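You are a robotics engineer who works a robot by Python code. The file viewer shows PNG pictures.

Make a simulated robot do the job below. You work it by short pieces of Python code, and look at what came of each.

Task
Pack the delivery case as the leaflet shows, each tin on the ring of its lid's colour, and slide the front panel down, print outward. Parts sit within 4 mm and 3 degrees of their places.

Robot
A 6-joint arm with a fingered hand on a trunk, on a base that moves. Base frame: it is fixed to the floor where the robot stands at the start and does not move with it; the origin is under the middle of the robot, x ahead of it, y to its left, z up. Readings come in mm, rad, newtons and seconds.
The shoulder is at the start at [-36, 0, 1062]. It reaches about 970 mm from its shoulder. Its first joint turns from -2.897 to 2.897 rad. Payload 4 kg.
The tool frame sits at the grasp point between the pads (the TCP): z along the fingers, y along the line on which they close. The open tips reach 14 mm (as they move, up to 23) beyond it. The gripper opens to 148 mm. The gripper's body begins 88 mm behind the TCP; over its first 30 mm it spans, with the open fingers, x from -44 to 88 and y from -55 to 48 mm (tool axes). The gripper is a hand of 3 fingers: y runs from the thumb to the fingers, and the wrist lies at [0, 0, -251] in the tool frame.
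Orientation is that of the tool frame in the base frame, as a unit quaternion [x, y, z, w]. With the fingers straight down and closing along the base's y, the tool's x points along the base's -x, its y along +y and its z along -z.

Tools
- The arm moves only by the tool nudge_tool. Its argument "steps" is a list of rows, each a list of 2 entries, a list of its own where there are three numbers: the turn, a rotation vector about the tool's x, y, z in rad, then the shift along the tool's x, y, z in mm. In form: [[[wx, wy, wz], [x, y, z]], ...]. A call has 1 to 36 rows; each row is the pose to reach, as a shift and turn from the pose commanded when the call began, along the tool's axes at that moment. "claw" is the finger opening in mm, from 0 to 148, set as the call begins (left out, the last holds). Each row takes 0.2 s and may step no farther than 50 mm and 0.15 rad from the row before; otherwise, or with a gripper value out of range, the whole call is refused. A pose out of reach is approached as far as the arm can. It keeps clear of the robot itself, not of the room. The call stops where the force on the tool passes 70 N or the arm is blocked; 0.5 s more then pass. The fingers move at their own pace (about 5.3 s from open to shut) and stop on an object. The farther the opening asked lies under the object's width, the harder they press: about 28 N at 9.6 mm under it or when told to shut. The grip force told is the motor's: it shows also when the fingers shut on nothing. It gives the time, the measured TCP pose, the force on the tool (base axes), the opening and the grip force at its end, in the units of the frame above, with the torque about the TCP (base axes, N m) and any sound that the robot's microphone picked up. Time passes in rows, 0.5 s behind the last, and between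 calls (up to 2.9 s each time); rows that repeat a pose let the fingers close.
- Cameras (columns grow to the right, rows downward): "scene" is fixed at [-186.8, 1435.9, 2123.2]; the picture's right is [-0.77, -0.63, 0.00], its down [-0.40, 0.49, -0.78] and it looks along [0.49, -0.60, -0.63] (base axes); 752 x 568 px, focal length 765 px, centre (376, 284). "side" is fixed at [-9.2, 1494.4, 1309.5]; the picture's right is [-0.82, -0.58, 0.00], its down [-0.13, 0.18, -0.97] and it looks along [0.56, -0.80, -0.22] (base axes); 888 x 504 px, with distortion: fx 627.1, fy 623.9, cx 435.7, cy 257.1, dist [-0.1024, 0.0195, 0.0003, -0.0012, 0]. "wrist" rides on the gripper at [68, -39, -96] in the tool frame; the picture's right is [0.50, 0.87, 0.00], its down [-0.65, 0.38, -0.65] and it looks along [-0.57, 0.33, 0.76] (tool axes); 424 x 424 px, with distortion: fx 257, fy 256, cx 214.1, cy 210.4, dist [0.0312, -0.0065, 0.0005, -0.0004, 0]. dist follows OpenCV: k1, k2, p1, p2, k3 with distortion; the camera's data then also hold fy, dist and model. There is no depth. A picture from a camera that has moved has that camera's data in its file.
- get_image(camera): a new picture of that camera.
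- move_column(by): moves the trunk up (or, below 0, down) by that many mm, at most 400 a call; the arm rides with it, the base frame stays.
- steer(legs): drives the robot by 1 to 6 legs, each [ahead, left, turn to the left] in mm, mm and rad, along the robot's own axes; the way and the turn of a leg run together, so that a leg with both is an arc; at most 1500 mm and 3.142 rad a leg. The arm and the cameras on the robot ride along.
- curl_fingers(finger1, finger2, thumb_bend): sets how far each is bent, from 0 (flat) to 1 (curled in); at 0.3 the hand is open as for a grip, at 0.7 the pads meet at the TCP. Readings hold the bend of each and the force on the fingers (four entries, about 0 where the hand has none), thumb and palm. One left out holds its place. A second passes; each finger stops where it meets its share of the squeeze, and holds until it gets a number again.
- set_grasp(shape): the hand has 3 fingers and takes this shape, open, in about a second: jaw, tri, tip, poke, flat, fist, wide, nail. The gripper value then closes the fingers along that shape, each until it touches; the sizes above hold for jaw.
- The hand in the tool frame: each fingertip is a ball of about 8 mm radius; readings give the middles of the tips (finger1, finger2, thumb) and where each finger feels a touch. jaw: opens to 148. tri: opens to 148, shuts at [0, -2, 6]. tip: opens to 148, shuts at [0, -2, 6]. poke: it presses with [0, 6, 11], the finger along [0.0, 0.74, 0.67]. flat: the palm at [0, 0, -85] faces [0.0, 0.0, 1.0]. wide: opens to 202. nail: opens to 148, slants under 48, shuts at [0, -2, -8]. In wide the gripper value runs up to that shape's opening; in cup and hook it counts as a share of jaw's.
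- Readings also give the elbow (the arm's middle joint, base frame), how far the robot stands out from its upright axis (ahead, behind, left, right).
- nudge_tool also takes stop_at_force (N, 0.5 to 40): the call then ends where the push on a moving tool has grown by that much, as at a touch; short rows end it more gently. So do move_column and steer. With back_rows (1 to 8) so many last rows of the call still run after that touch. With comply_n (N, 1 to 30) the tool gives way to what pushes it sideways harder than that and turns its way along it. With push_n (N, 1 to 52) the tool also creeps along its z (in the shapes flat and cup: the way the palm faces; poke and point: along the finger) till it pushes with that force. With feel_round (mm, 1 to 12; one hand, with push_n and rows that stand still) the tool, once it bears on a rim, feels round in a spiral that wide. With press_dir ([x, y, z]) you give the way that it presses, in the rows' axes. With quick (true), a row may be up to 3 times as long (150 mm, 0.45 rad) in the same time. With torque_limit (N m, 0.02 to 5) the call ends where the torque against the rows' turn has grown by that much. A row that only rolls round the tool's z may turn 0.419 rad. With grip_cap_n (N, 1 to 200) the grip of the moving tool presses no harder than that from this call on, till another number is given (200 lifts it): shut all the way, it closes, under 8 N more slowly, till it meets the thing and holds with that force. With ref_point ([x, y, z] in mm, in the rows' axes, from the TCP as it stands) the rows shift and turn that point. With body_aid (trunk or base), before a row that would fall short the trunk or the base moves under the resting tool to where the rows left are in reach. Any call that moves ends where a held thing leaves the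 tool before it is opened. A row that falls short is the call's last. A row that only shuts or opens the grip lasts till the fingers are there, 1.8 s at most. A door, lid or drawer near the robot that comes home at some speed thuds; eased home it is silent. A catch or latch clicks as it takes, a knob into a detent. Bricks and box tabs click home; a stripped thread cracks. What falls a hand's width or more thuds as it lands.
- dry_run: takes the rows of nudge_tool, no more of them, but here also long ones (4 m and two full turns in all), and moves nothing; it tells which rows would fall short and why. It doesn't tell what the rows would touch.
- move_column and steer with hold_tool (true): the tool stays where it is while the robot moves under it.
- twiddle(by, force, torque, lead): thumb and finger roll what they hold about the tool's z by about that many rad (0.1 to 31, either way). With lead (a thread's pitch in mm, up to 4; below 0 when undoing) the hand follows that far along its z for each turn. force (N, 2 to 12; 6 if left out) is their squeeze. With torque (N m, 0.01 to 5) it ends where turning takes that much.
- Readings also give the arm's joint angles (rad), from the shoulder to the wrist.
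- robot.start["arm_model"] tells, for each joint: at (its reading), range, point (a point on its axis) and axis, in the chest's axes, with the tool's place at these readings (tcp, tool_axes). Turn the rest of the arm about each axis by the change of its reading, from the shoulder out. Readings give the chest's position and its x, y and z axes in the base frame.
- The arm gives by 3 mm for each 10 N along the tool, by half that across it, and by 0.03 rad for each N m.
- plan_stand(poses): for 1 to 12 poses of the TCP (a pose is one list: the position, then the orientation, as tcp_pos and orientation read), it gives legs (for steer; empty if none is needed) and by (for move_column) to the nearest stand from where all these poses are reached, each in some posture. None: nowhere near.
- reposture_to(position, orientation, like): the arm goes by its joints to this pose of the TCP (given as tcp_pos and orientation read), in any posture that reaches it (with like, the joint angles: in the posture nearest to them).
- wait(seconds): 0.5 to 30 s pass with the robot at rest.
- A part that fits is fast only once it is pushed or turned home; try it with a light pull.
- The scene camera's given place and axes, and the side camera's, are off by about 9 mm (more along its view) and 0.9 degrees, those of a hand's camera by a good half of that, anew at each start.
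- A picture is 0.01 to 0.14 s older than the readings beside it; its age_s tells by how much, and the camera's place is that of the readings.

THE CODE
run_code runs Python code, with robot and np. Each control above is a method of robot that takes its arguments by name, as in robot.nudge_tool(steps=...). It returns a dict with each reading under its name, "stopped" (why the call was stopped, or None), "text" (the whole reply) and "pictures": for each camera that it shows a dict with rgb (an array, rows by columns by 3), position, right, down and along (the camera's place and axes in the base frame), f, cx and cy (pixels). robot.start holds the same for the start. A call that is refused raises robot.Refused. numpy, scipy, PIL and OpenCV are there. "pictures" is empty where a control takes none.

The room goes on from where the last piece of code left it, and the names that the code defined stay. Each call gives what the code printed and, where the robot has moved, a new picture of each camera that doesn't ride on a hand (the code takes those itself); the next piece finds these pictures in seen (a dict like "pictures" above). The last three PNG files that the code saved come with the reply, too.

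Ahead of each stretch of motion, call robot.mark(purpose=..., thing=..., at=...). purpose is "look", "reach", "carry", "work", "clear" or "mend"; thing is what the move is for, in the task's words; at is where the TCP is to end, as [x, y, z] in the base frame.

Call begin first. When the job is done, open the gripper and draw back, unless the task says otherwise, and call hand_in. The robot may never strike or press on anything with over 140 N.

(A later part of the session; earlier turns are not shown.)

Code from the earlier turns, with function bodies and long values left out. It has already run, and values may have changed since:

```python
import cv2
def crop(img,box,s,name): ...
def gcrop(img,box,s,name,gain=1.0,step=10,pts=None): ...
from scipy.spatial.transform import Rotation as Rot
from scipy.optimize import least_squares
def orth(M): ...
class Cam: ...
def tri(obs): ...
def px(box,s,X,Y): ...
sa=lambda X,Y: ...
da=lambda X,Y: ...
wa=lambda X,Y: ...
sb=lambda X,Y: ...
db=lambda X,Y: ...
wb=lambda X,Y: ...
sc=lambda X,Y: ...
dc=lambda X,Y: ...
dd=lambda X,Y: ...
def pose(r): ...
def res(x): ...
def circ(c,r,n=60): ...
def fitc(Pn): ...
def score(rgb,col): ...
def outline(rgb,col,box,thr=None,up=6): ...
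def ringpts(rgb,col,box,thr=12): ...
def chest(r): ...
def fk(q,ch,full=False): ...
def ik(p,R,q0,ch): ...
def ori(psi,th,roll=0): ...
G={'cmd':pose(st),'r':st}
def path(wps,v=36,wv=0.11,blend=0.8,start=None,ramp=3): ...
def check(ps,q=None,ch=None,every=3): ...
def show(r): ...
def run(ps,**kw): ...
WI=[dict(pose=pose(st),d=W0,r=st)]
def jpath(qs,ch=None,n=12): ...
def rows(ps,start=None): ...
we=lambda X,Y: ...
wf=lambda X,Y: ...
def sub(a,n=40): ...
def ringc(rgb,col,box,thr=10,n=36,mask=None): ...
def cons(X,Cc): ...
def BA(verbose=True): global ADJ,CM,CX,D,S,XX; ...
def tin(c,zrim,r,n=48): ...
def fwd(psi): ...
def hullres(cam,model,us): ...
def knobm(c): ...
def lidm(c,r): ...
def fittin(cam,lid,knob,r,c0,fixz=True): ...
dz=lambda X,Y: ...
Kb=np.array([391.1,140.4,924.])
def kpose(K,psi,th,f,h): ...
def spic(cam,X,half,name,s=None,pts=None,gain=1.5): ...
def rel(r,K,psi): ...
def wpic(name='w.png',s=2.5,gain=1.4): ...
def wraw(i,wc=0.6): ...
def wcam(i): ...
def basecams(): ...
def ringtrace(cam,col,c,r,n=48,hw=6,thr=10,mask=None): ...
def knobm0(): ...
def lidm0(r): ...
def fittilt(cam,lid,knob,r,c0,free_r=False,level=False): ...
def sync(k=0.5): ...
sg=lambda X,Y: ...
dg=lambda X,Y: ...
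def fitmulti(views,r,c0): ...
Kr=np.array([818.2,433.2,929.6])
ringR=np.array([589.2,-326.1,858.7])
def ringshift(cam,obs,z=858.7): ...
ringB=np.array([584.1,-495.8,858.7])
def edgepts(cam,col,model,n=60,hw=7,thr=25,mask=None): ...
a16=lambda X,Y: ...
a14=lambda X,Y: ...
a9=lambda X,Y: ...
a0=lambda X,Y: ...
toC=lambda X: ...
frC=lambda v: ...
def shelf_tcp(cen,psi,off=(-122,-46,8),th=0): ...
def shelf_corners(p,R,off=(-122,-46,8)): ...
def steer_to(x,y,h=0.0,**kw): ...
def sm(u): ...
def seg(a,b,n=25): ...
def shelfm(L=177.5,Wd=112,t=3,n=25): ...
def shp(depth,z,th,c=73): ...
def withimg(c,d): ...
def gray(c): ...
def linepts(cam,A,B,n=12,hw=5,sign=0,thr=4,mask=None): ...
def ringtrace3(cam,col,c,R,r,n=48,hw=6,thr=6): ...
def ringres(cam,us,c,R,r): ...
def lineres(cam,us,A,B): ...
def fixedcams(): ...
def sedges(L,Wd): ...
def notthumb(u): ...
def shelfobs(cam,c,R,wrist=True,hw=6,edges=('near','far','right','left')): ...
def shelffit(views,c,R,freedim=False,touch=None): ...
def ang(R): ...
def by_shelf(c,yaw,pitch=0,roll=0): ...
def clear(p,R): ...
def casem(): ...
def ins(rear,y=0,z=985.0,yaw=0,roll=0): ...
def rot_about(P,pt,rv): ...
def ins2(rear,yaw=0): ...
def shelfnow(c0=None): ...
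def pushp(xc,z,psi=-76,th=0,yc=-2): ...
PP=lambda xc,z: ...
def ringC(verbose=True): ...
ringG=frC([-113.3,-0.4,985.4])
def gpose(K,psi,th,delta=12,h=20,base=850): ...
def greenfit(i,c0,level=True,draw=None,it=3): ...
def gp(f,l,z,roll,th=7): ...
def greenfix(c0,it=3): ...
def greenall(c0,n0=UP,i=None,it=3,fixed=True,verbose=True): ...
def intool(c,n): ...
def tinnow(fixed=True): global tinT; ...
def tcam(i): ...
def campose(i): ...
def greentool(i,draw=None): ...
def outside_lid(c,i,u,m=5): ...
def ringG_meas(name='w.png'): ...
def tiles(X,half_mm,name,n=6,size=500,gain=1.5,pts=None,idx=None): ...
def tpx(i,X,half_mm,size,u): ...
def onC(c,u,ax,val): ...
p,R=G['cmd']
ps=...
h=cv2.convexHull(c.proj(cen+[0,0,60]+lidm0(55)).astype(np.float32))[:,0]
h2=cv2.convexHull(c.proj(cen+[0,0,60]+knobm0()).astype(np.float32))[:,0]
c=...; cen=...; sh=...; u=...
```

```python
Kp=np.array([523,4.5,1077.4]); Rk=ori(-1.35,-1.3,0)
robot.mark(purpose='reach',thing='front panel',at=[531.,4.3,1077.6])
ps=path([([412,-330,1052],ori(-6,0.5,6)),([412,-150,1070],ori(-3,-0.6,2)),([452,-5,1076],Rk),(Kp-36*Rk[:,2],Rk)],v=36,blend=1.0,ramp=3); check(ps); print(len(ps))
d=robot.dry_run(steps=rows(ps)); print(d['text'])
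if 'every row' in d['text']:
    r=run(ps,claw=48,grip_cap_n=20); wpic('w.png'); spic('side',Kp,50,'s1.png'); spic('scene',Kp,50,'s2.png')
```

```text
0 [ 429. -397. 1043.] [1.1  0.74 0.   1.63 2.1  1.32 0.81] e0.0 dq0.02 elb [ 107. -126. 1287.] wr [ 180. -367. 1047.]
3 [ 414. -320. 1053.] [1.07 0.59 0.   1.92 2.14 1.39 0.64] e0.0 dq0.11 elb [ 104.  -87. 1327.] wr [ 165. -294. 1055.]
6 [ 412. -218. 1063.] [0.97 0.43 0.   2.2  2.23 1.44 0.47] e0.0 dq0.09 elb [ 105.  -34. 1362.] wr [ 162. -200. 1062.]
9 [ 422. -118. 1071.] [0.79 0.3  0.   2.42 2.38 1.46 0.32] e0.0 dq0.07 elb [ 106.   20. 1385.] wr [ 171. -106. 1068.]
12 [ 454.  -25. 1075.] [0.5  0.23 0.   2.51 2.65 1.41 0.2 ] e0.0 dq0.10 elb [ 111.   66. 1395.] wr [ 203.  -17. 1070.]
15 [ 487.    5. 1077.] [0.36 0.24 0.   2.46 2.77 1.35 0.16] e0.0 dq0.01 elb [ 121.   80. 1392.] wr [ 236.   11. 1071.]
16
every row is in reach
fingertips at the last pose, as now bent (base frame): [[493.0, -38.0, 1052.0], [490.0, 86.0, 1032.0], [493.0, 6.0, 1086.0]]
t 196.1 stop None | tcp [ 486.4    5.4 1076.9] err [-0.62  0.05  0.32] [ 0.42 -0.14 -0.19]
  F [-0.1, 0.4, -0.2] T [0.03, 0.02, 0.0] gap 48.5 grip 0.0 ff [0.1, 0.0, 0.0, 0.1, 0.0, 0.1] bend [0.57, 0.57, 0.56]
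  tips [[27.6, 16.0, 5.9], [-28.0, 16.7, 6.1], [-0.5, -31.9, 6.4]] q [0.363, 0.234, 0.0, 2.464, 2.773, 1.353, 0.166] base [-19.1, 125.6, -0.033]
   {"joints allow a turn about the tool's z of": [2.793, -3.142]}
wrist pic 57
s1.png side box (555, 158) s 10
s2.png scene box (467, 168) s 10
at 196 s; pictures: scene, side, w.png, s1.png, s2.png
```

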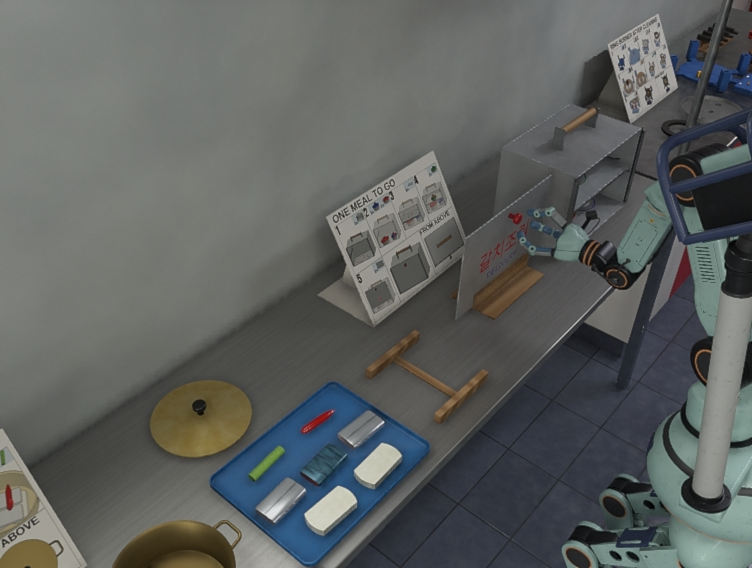

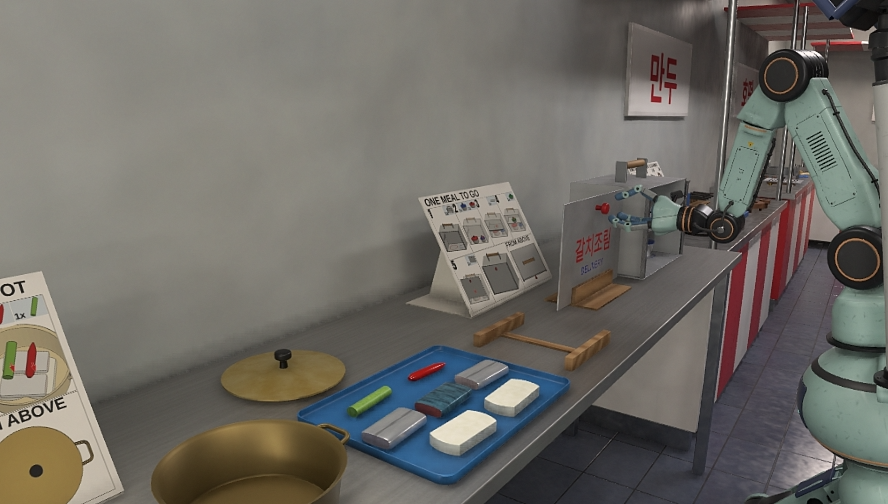

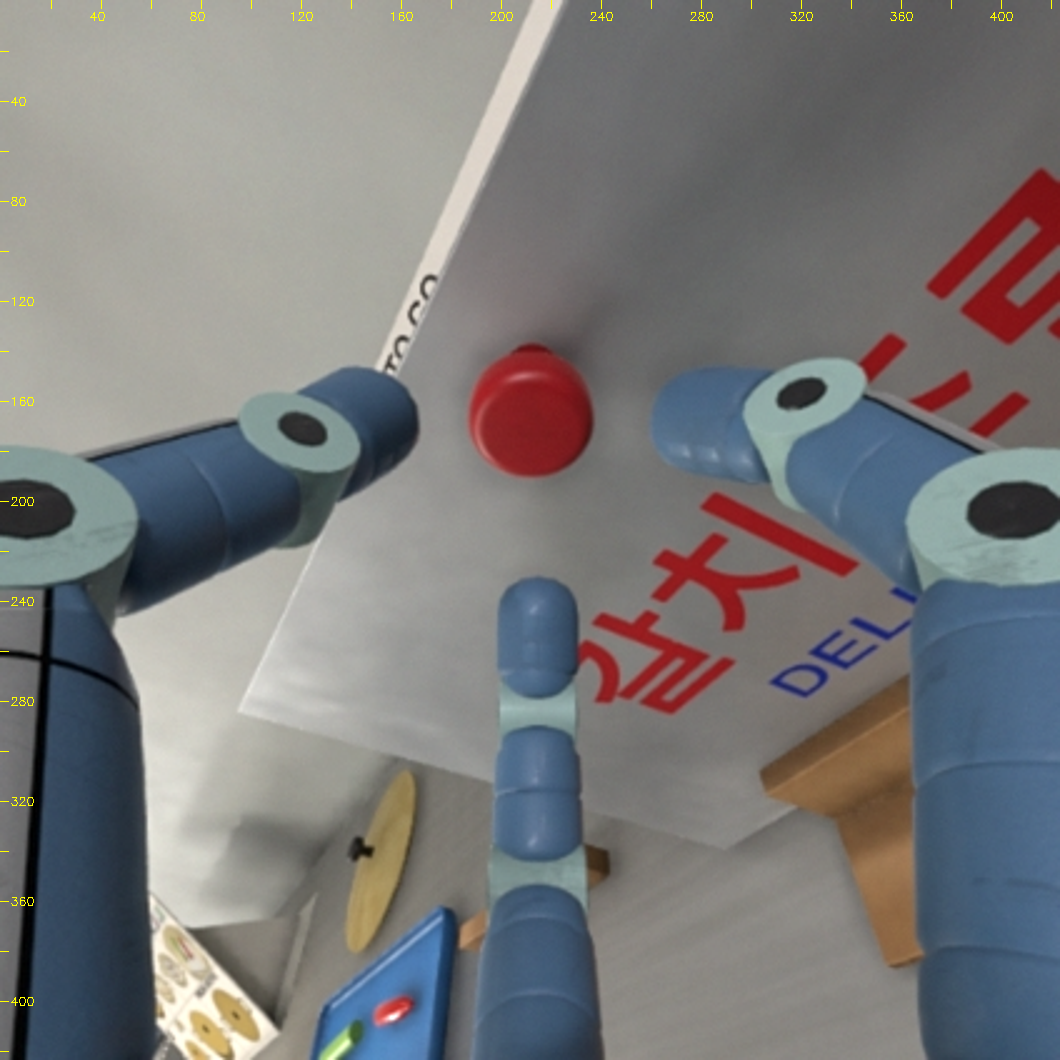

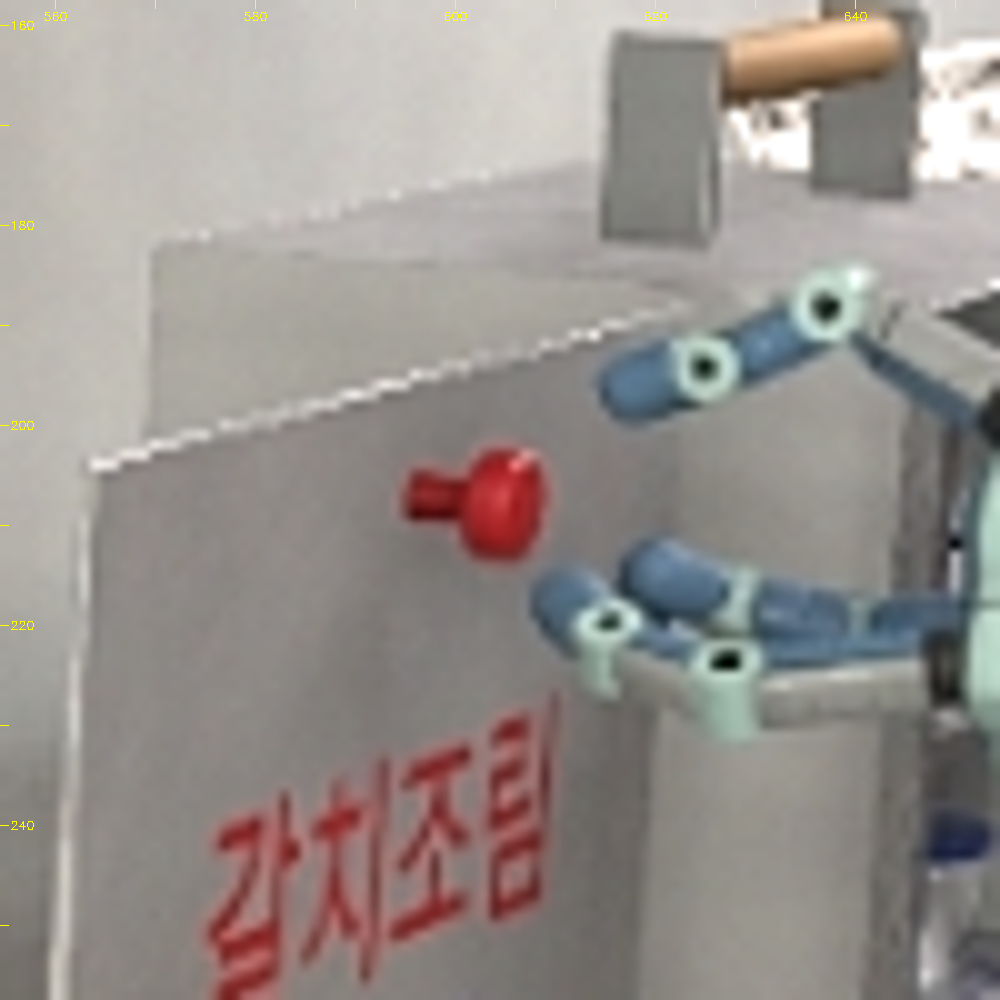

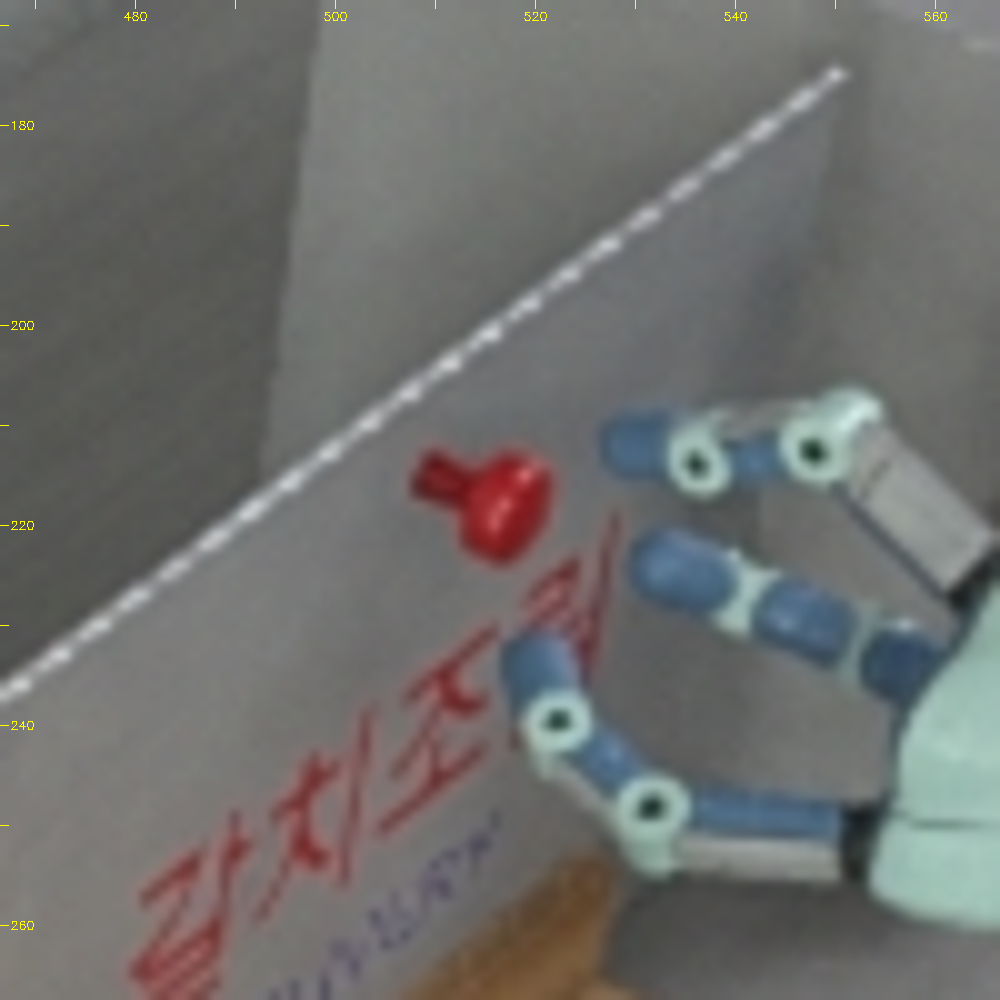

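```python
Sx,Dx=fixedcams(); c=wcam(57)
gcrop(c.rgb,(172,122,252,202),12,'a.png',1.6)
for nm,obs in {'head':[(c,wf(531,413)),(Dx,px((555,158),10,502,503)),(Sx,px((467,168),10,505,507))],'TL':[(c,wf(239,711)),(Dx,px((555,158),10,96,468)),(wcam(51),wf(405,57))],'BL':[(c,wf(727,849)),(wcam(51),wf(972,272))],'TR':[(Dx,px((555,158),10,690,303)),(Sx,px((467,168),10,845,70))]}.items():
    print(nm,tri([(a,np.array(b)) for a,b in obs]))
```

```text
head (array([ 523.38,    4.67, 1078.28]), array([0.08, 0.12, 0.23]))
TL (array([ 550.68,  194.55, 1107.69]), array([1.45, 0.66, 1.57]))
BL (array([554.78, 193.19, 855.77]), array([1.45, 1.15]))
TR (array([ 540.63, -183.71, 1108.78]), array([0.08, 0.08]))
at 196 s; pictures: a.png
```

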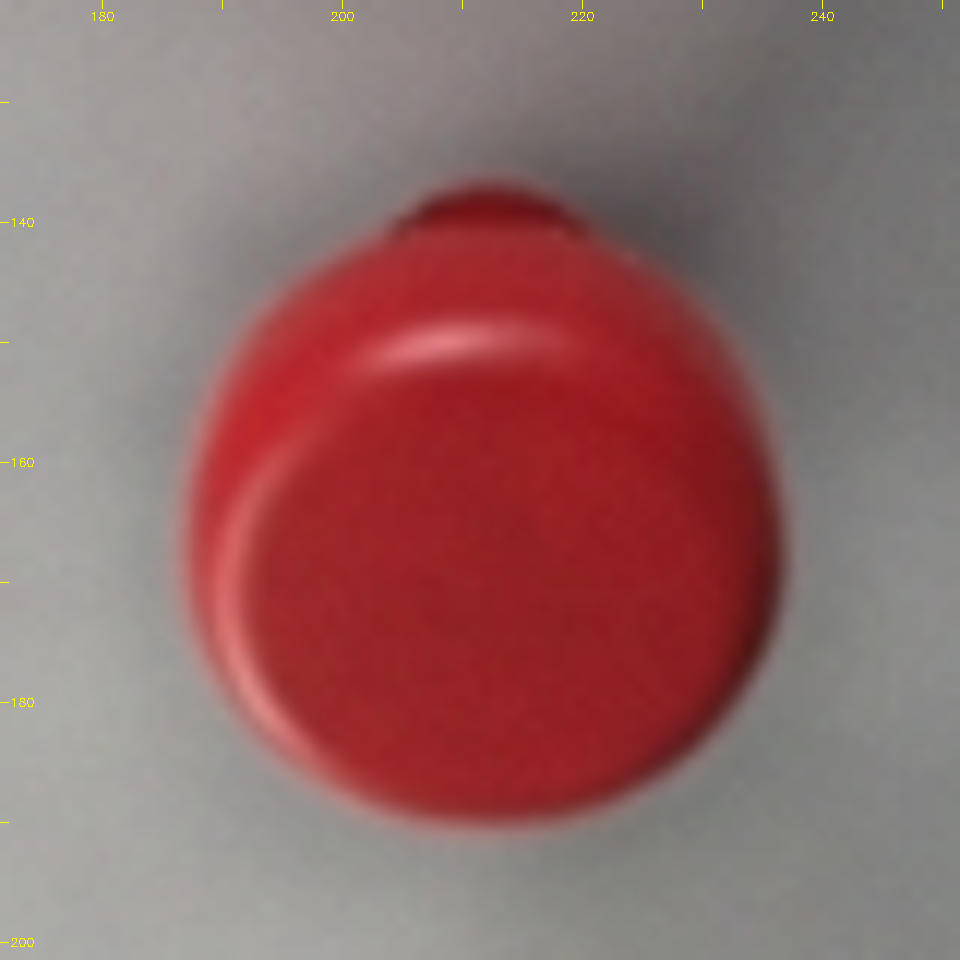

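```python
def xcirc(x,r,n=40): a=np.linspace(0,2*np.pi,n,endpoint=False); return np.c_[np.full(n,x),r*np.cos(a),r*np.sin(a)]
def headm(hx,ht,r,ch=2.3): return np.r_[xcirc(-hx-ht,r-ch),xcirc(-hx-ht+ch,r),xcirc(-hx+ht-ch,r),xcirc(-hx+ht,r-ch)]
def Rpan(yaw,lean,roll): return Rot.from_euler('ZYX',[yaw,lean,roll],degrees=True).as_matrix()
def corners(hw=188,top=30,bot=225,x=0): return dict(TL=np.array([x,hw,top]),TR=np.array([x,-hw,top]),BL=np.array([x,hw,-bot]),BR=np.array([x,-hw,-bot]))
O0=np.array([545,4.2,1078.6]); R0=Rpan(-1.4,-1.2,0); Cn=corners(); Wp=lambda v:O0+np.array(v)@R0.T
c57,c51,c52,c56=wcam(57),wcam(51),wcam(52),wcam(56)
LO=[(0,'TL','TR',linepts(c57,Wp(Cn['TL']),Wp(Cn['TR']),90,4,thr=3,mask=lambda u:u[1]<105 or 222<u[1]<280)),
    (0,'TL','BL',linepts(c57,Wp(Cn['TL']),Wp(Cn['BL']),50,4,thr=1.5,mask=lambda u:(100<u[0]<155 or 170<u[0]<193 or 237<u[0]<286))),
    (0,'BL','BR',linepts(c57,Wp(Cn['BL']),Wp(Cn['BR']),120,4,thr=1.5,mask=lambda u:294<u[0]<313)),
    (1,'TL','BL',linepts(c51,Wp(Cn['TL']),Wp(Cn['BL']),30,5,thr=3,mask=lambda u:166<u[0]<384)),
    (1,'BL','BR',linepts(c51,Wp(Cn['BL']),Wp(Cn['BR']),90,5,thr=2,mask=lambda u:u[0]>391)),
    (1,'TL','TR',linepts(c51,Wp(Cn['TL']),Wp(Cn['TR']),150,5,thr=2,mask=lambda u:u[1]<20))]
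cams=[c57,c51,c52,Sx,Dx]; HO=[(j,edgepts(cams[j],'r',Wp(headm(21.6,6,14)),hw=5 if j==0 else 2.5,thr=25)) for j in (0,2,3,4)]
print([len(o[3]) for o in LO],[len(o[1]) for o in HO])
PO=[(4,'TL',px((555,158),10,96,468),1.5),(4,'TR',px((555,158),10,690,303),1.5),(3,'TR',px((467,168),10,845,70),1.5)]
def f(x):
    R=Rpan(*x[3:6]); Cn=corners(*x[6:9]); off=[x[12:15],x[15:18],x[18:21],np.zeros(3),np.zeros(3)]; W=lambda v,j:x[:3]+off[j]+np.array(v)@R.T
    o=[lineres(cams[j],u,W(Cn[a],j),W(Cn[b],j))*0.6 for j,a,b,u in LO if len(u)]+[hullres(cams[j],W(headm(*x[9:12]),j),u)*0.6 for j,u in HO if len(u)]+[(cams[j].proj(W(Cn[a]+[t,0,0],j))-u)*2 for j,a,u,t in PO]
    o+=[hullres(c57,W(xcirc(0,6.5),0),[px((172,122),12,493,181),px((172,122),12,410,218),px((172,122),12,575,218)])]
    return np.concatenate(o+[x[12:21]*0.8])
x0=np.r_[O0,-1.4,-1.2,0,188,30,225,21.6,6,14,np.zeros(9)]
s=least_squares(f,x0,jac=lambda x:np.array([(f(x+d)-f(x-d))/0.06 for d in np.eye(21)*0.03]).T,loss='soft_l1',f_scale=0.4); xP=s.x; print(xP,np.sqrt(np.mean(s.fun**2)))
print('campose-cmd',campose(57)[0]-G['cmd'][0])
gcrop(c57.rgb,(0,0,424,424),2.5,'a.png',1.5,pts=np.concatenate([o[3] for o in LO[:3] if len(o[3])]+[HO[0][1]]))
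```

```text
[34, 32, 11, 27, 8, 5] [42, 22, 31, 26]
[ 544.54    5.54 1078.53   -1.52   -0.85   -0.26  188.95   29.36  220.71   22.99    6.8    13.33    0.     -1.67    0.35    0.03    0.35    0.97   -0.28
    0.21   -0.3 ] 0.27881194234665385
campose-cmd [-0.81 -0.44  0.03]
at 196 s; pictures: a.png
```

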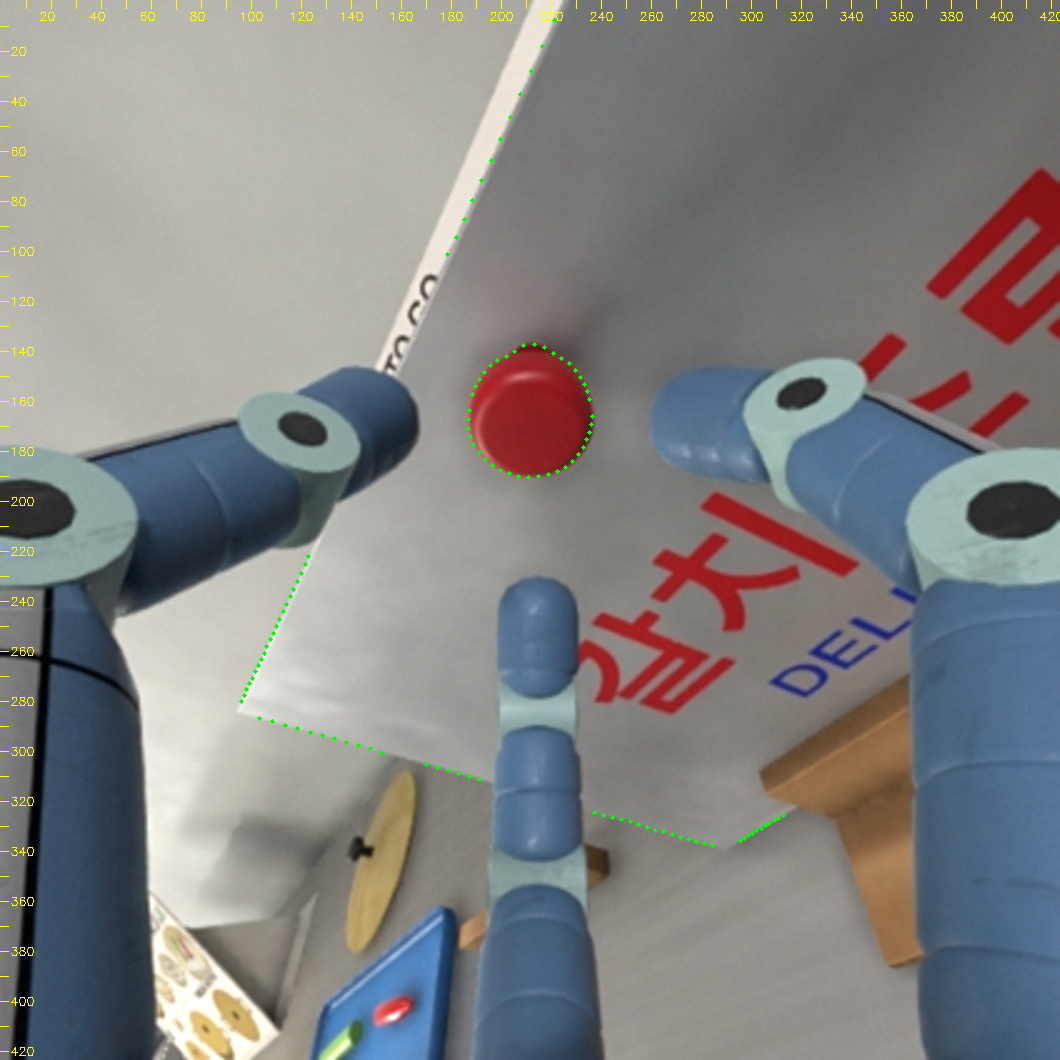

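```python
Rk=ori(-1.5,-1.0,0); gP=(np.array([530.0,4.8,1078.5]),Rk)
r=run(path([gP],v=14,ramp=2),claw=42)
wpic('w0.png')
if not r['stopped'] and max(r['finger forces'])<1.0:
    r=run([gP]*4,claw=0,grip_cap_n=20); rel(r,np.array([545.3,4.3,1078.85]),-1.5)
wpic('w.png'); spic('side',Kp+[0,0,-100],80,'s1.png')
```

```text
t 197.8 stop None | tcp [ 530.2    5.  1078.8] err [0.2 0.2 0.3] [0.13 0.08 0.01]
  F [0.0, 0.0, 0.3] T [-0.02, 0.04, -0.01] gap 40.8 grip 0.2 ff [0.0, 0.0, 0.1, 0.0, 0.0, 0.0] bend [0.59, 0.59, 0.59]
  tips [[24.9, 14.0, 6.1], [-24.6, 14.4, 6.7], [0.1, -28.7, 5.8]] q [0.319, 0.274, 0.0, 2.335, 2.81, 1.255, 0.171] base [-19.1, 125.6, -0.033]
   {"joints allow a turn about the tool's z of": [2.793, -3.142]}
wrist pic 58
t 199.9 stop None | tcp [ 531.2    4.7 1078.8] err [ 1.2 -0.1  0.3] [0.13 0.54 0.01]
  F [-0.9, 0.0, 0.8] T [0.03, 0.28, 0.04] gap 10.0 grip 20.4 ff [21.8, 22.8, 0.0, 0.1, 20.6, 0.0] bend [0.69, 0.68, 0.67]
  tips [[9.9, 5.4, 5.1], [-9.8, 6.2, 5.1], [0.7, -11.6, 5.5]] q [0.319, 0.271, 0.0, 2.337, 2.806, 1.244, 0.175] base [-19.1, 125.6, -0.033]
   {'mean force': [-0.51, 0.2, 0.03], 'touch': [[5.4, 2.6, 7.0], [-7.0, 2.0, 7.2], [-0.3, -12.6, -4.0]], "joints allow a turn about the tool's z of": [2.793, -3.142]}
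tips (f,l,h) [[-8.96 -9.86 -5.43]
 [-8.96  9.84 -6.19]
 [-8.7  -0.69 11.59]]
touch [-7.08 -5.36 -2.61]
touch [-6.89  7.04 -1.98]
touch [-18.21   0.3   12.52]
wrist pic 59
s1.png side box (522, 167) s 6
at 200 s; pictures: scene, side, w0.png, w.png, s1.png
```

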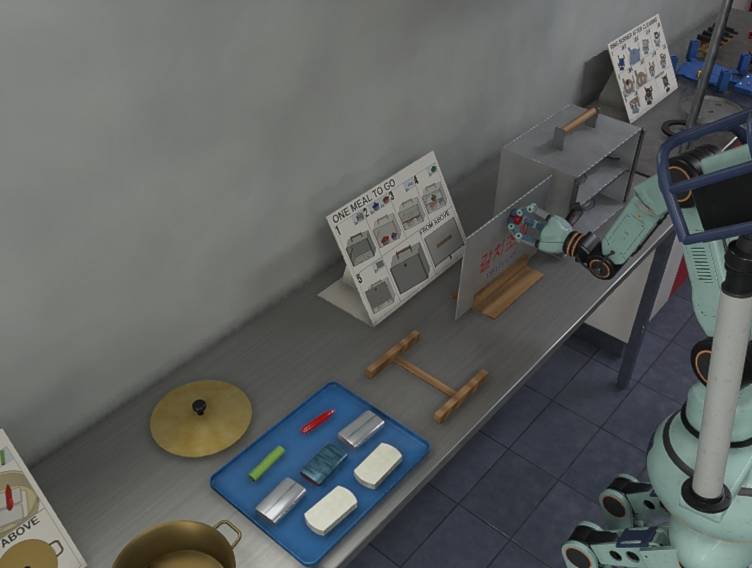

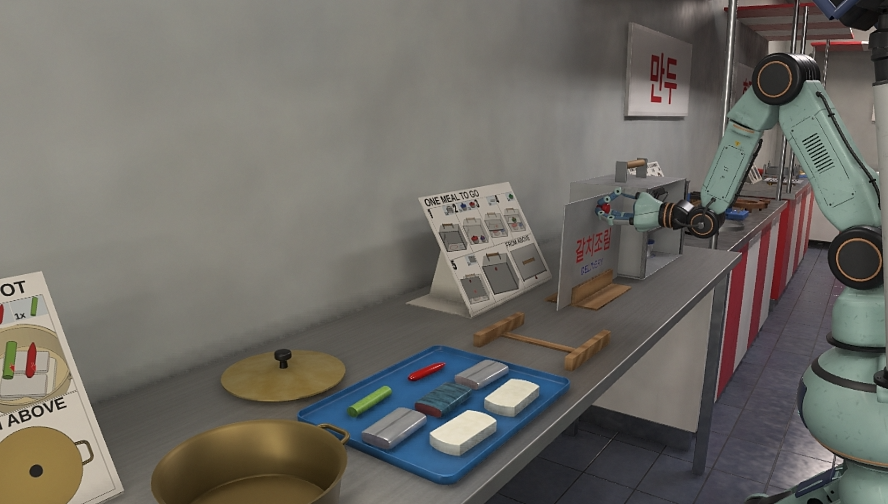

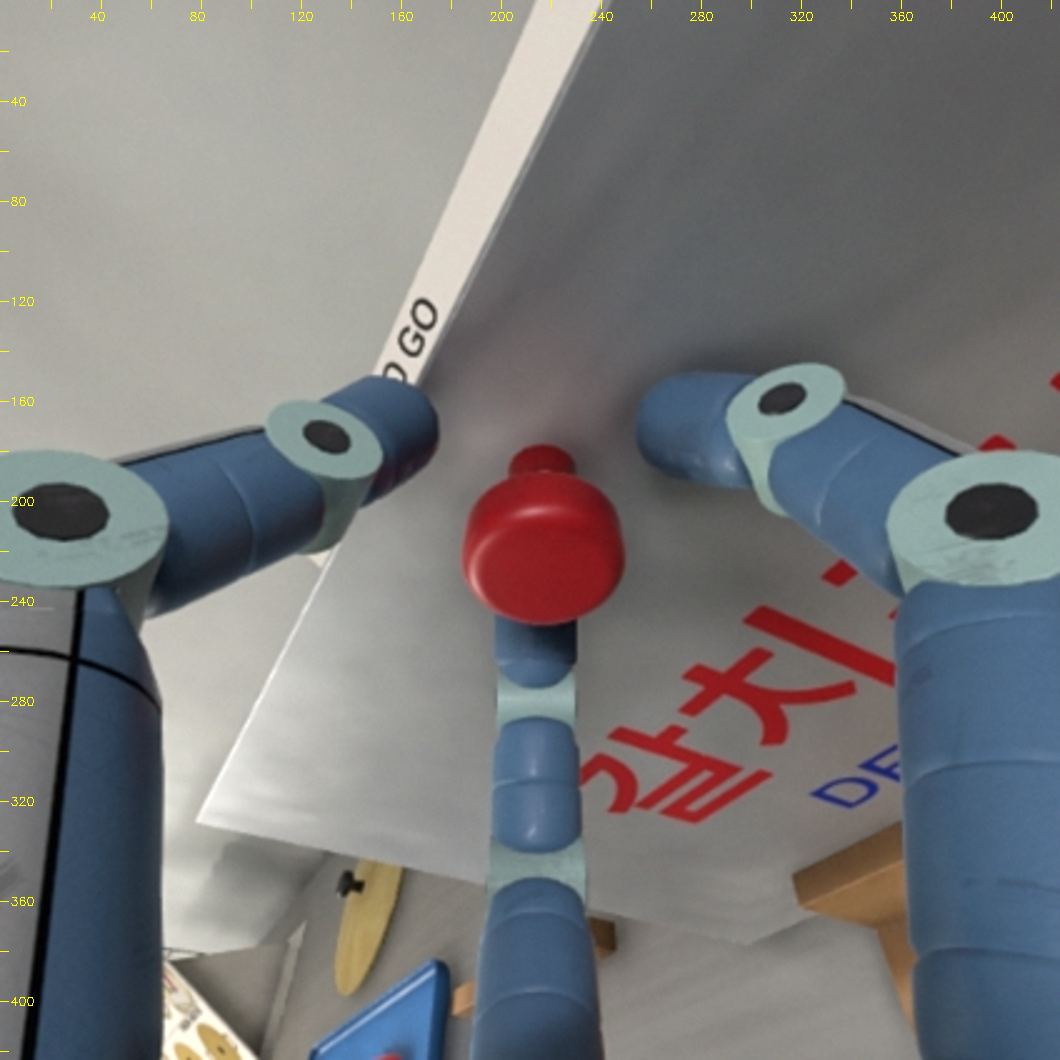

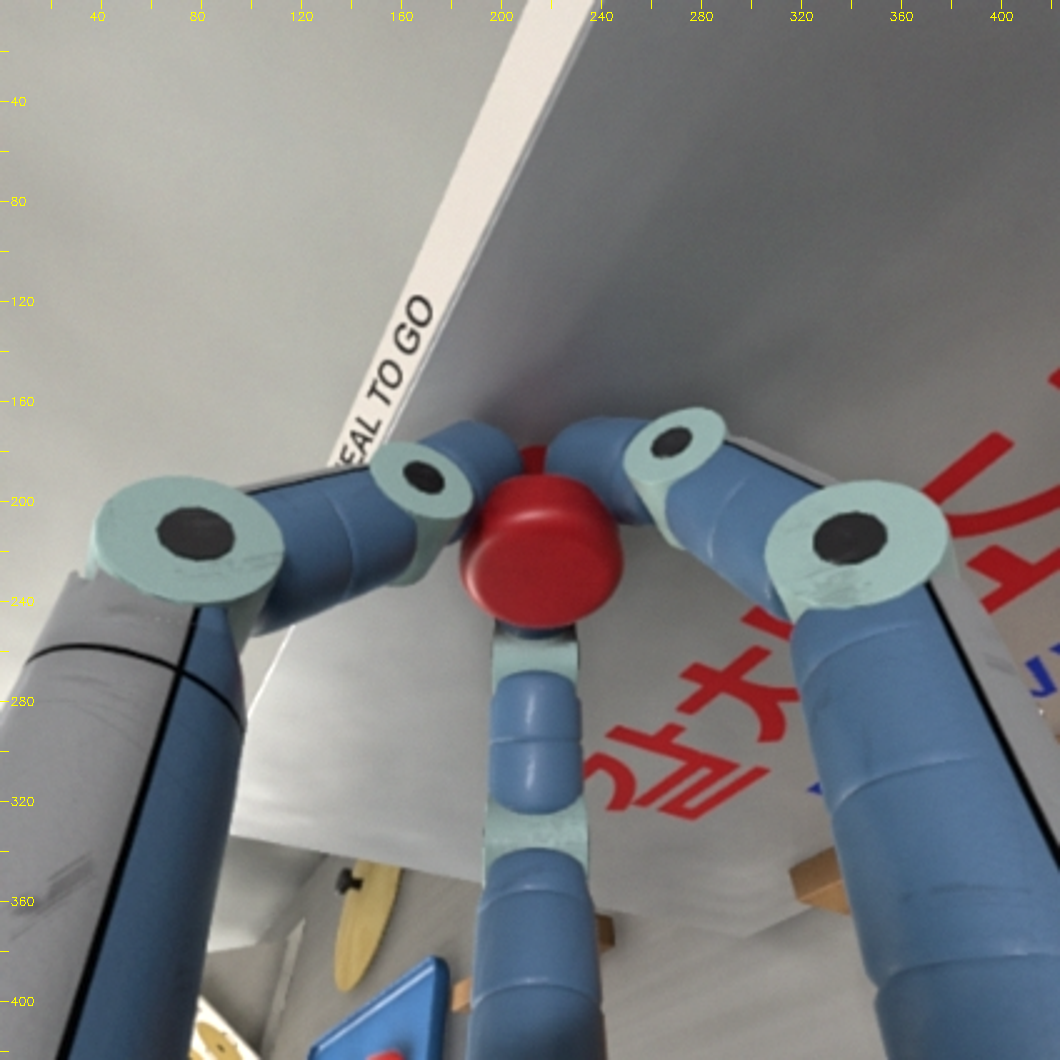

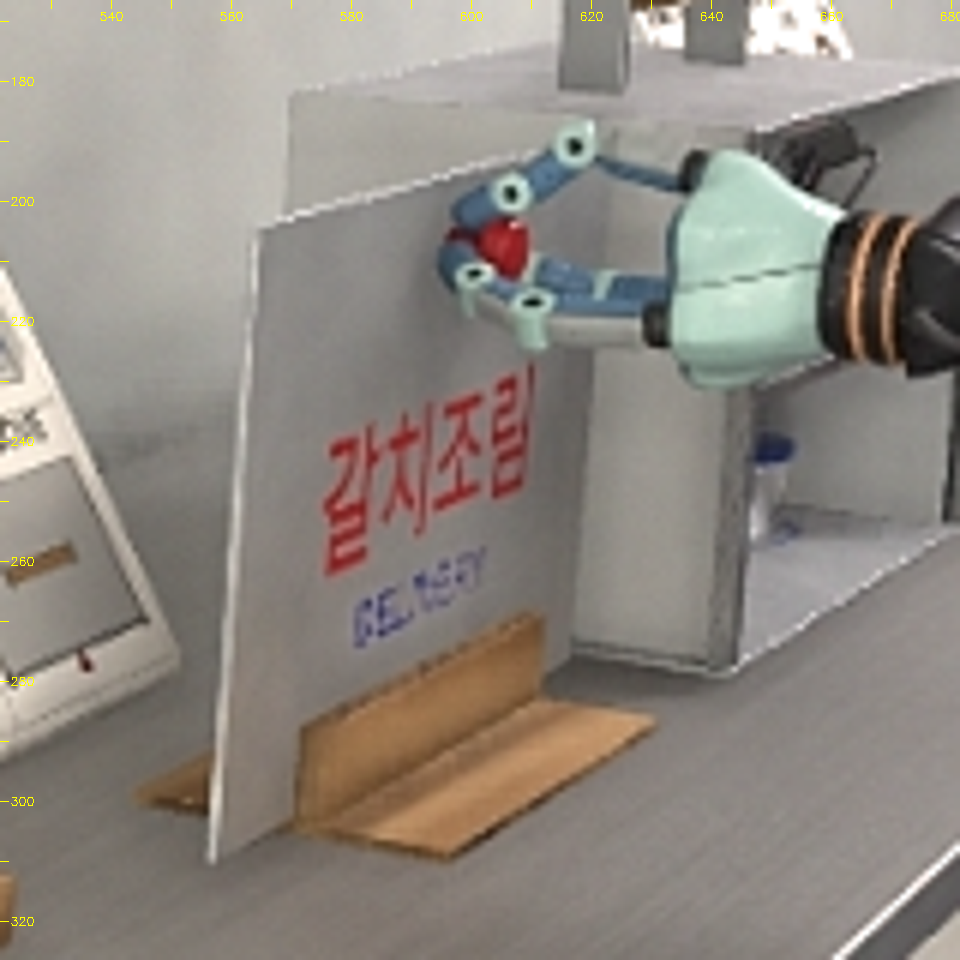

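```python
robot.mark(purpose='carry',thing='front panel',at=[float(v) for v in frC([-251,0,1079.5])])
p,R=G['cmd']
r=run(path([(p+[-0.2,0,14],ori(-1.5,0.3,0)),(p+[-0.5,0,70],ori(-1.5,0.5,0))],v=14,ramp=3,blend=0.4))
wpic('w.png'); spic('side',Kp+[0,0,-50],90,'s1.png'); spic('scene',Kp+[0,0,-50],90,'s2.png')
```

```text
t 202.0 stop None | tcp [ 529.4    4.8 1149.8] err [-0.1  0.   1.3] [ 0.22 -0.04  0.12]
  F [-0.5, -0.5, -3.1] T [-0.03, 0.08, 0.01] gap 10.3 grip 19.9 ff [22.8, 24.0, 0.1, 0.0, 21.9, 0.0] bend [0.68, 0.68, 0.67]
  tips [[10.4, 6.2, 4.4], [-9.8, 6.2, 5.1], [0.3, -10.1, 3.8]] q [0.332, 0.077, 0.0, 2.302, 2.752, 1.019, 0.272] base [-19.1, 125.6, -0.033]
   {'touch': [[6.7, 4.0, 6.2], [-6.2, 3.6, 6.3], [-1.4, -8.7, 0.7]], "joints allow a turn about the tool's z of": [2.618, -3.142]}
wrist pic 60
s1.png side box (514, 138) s 5
s2.png scene box (425, 145) s 5
at 202 s; pictures: scene, side, w.png, s1.png, s2.png
```

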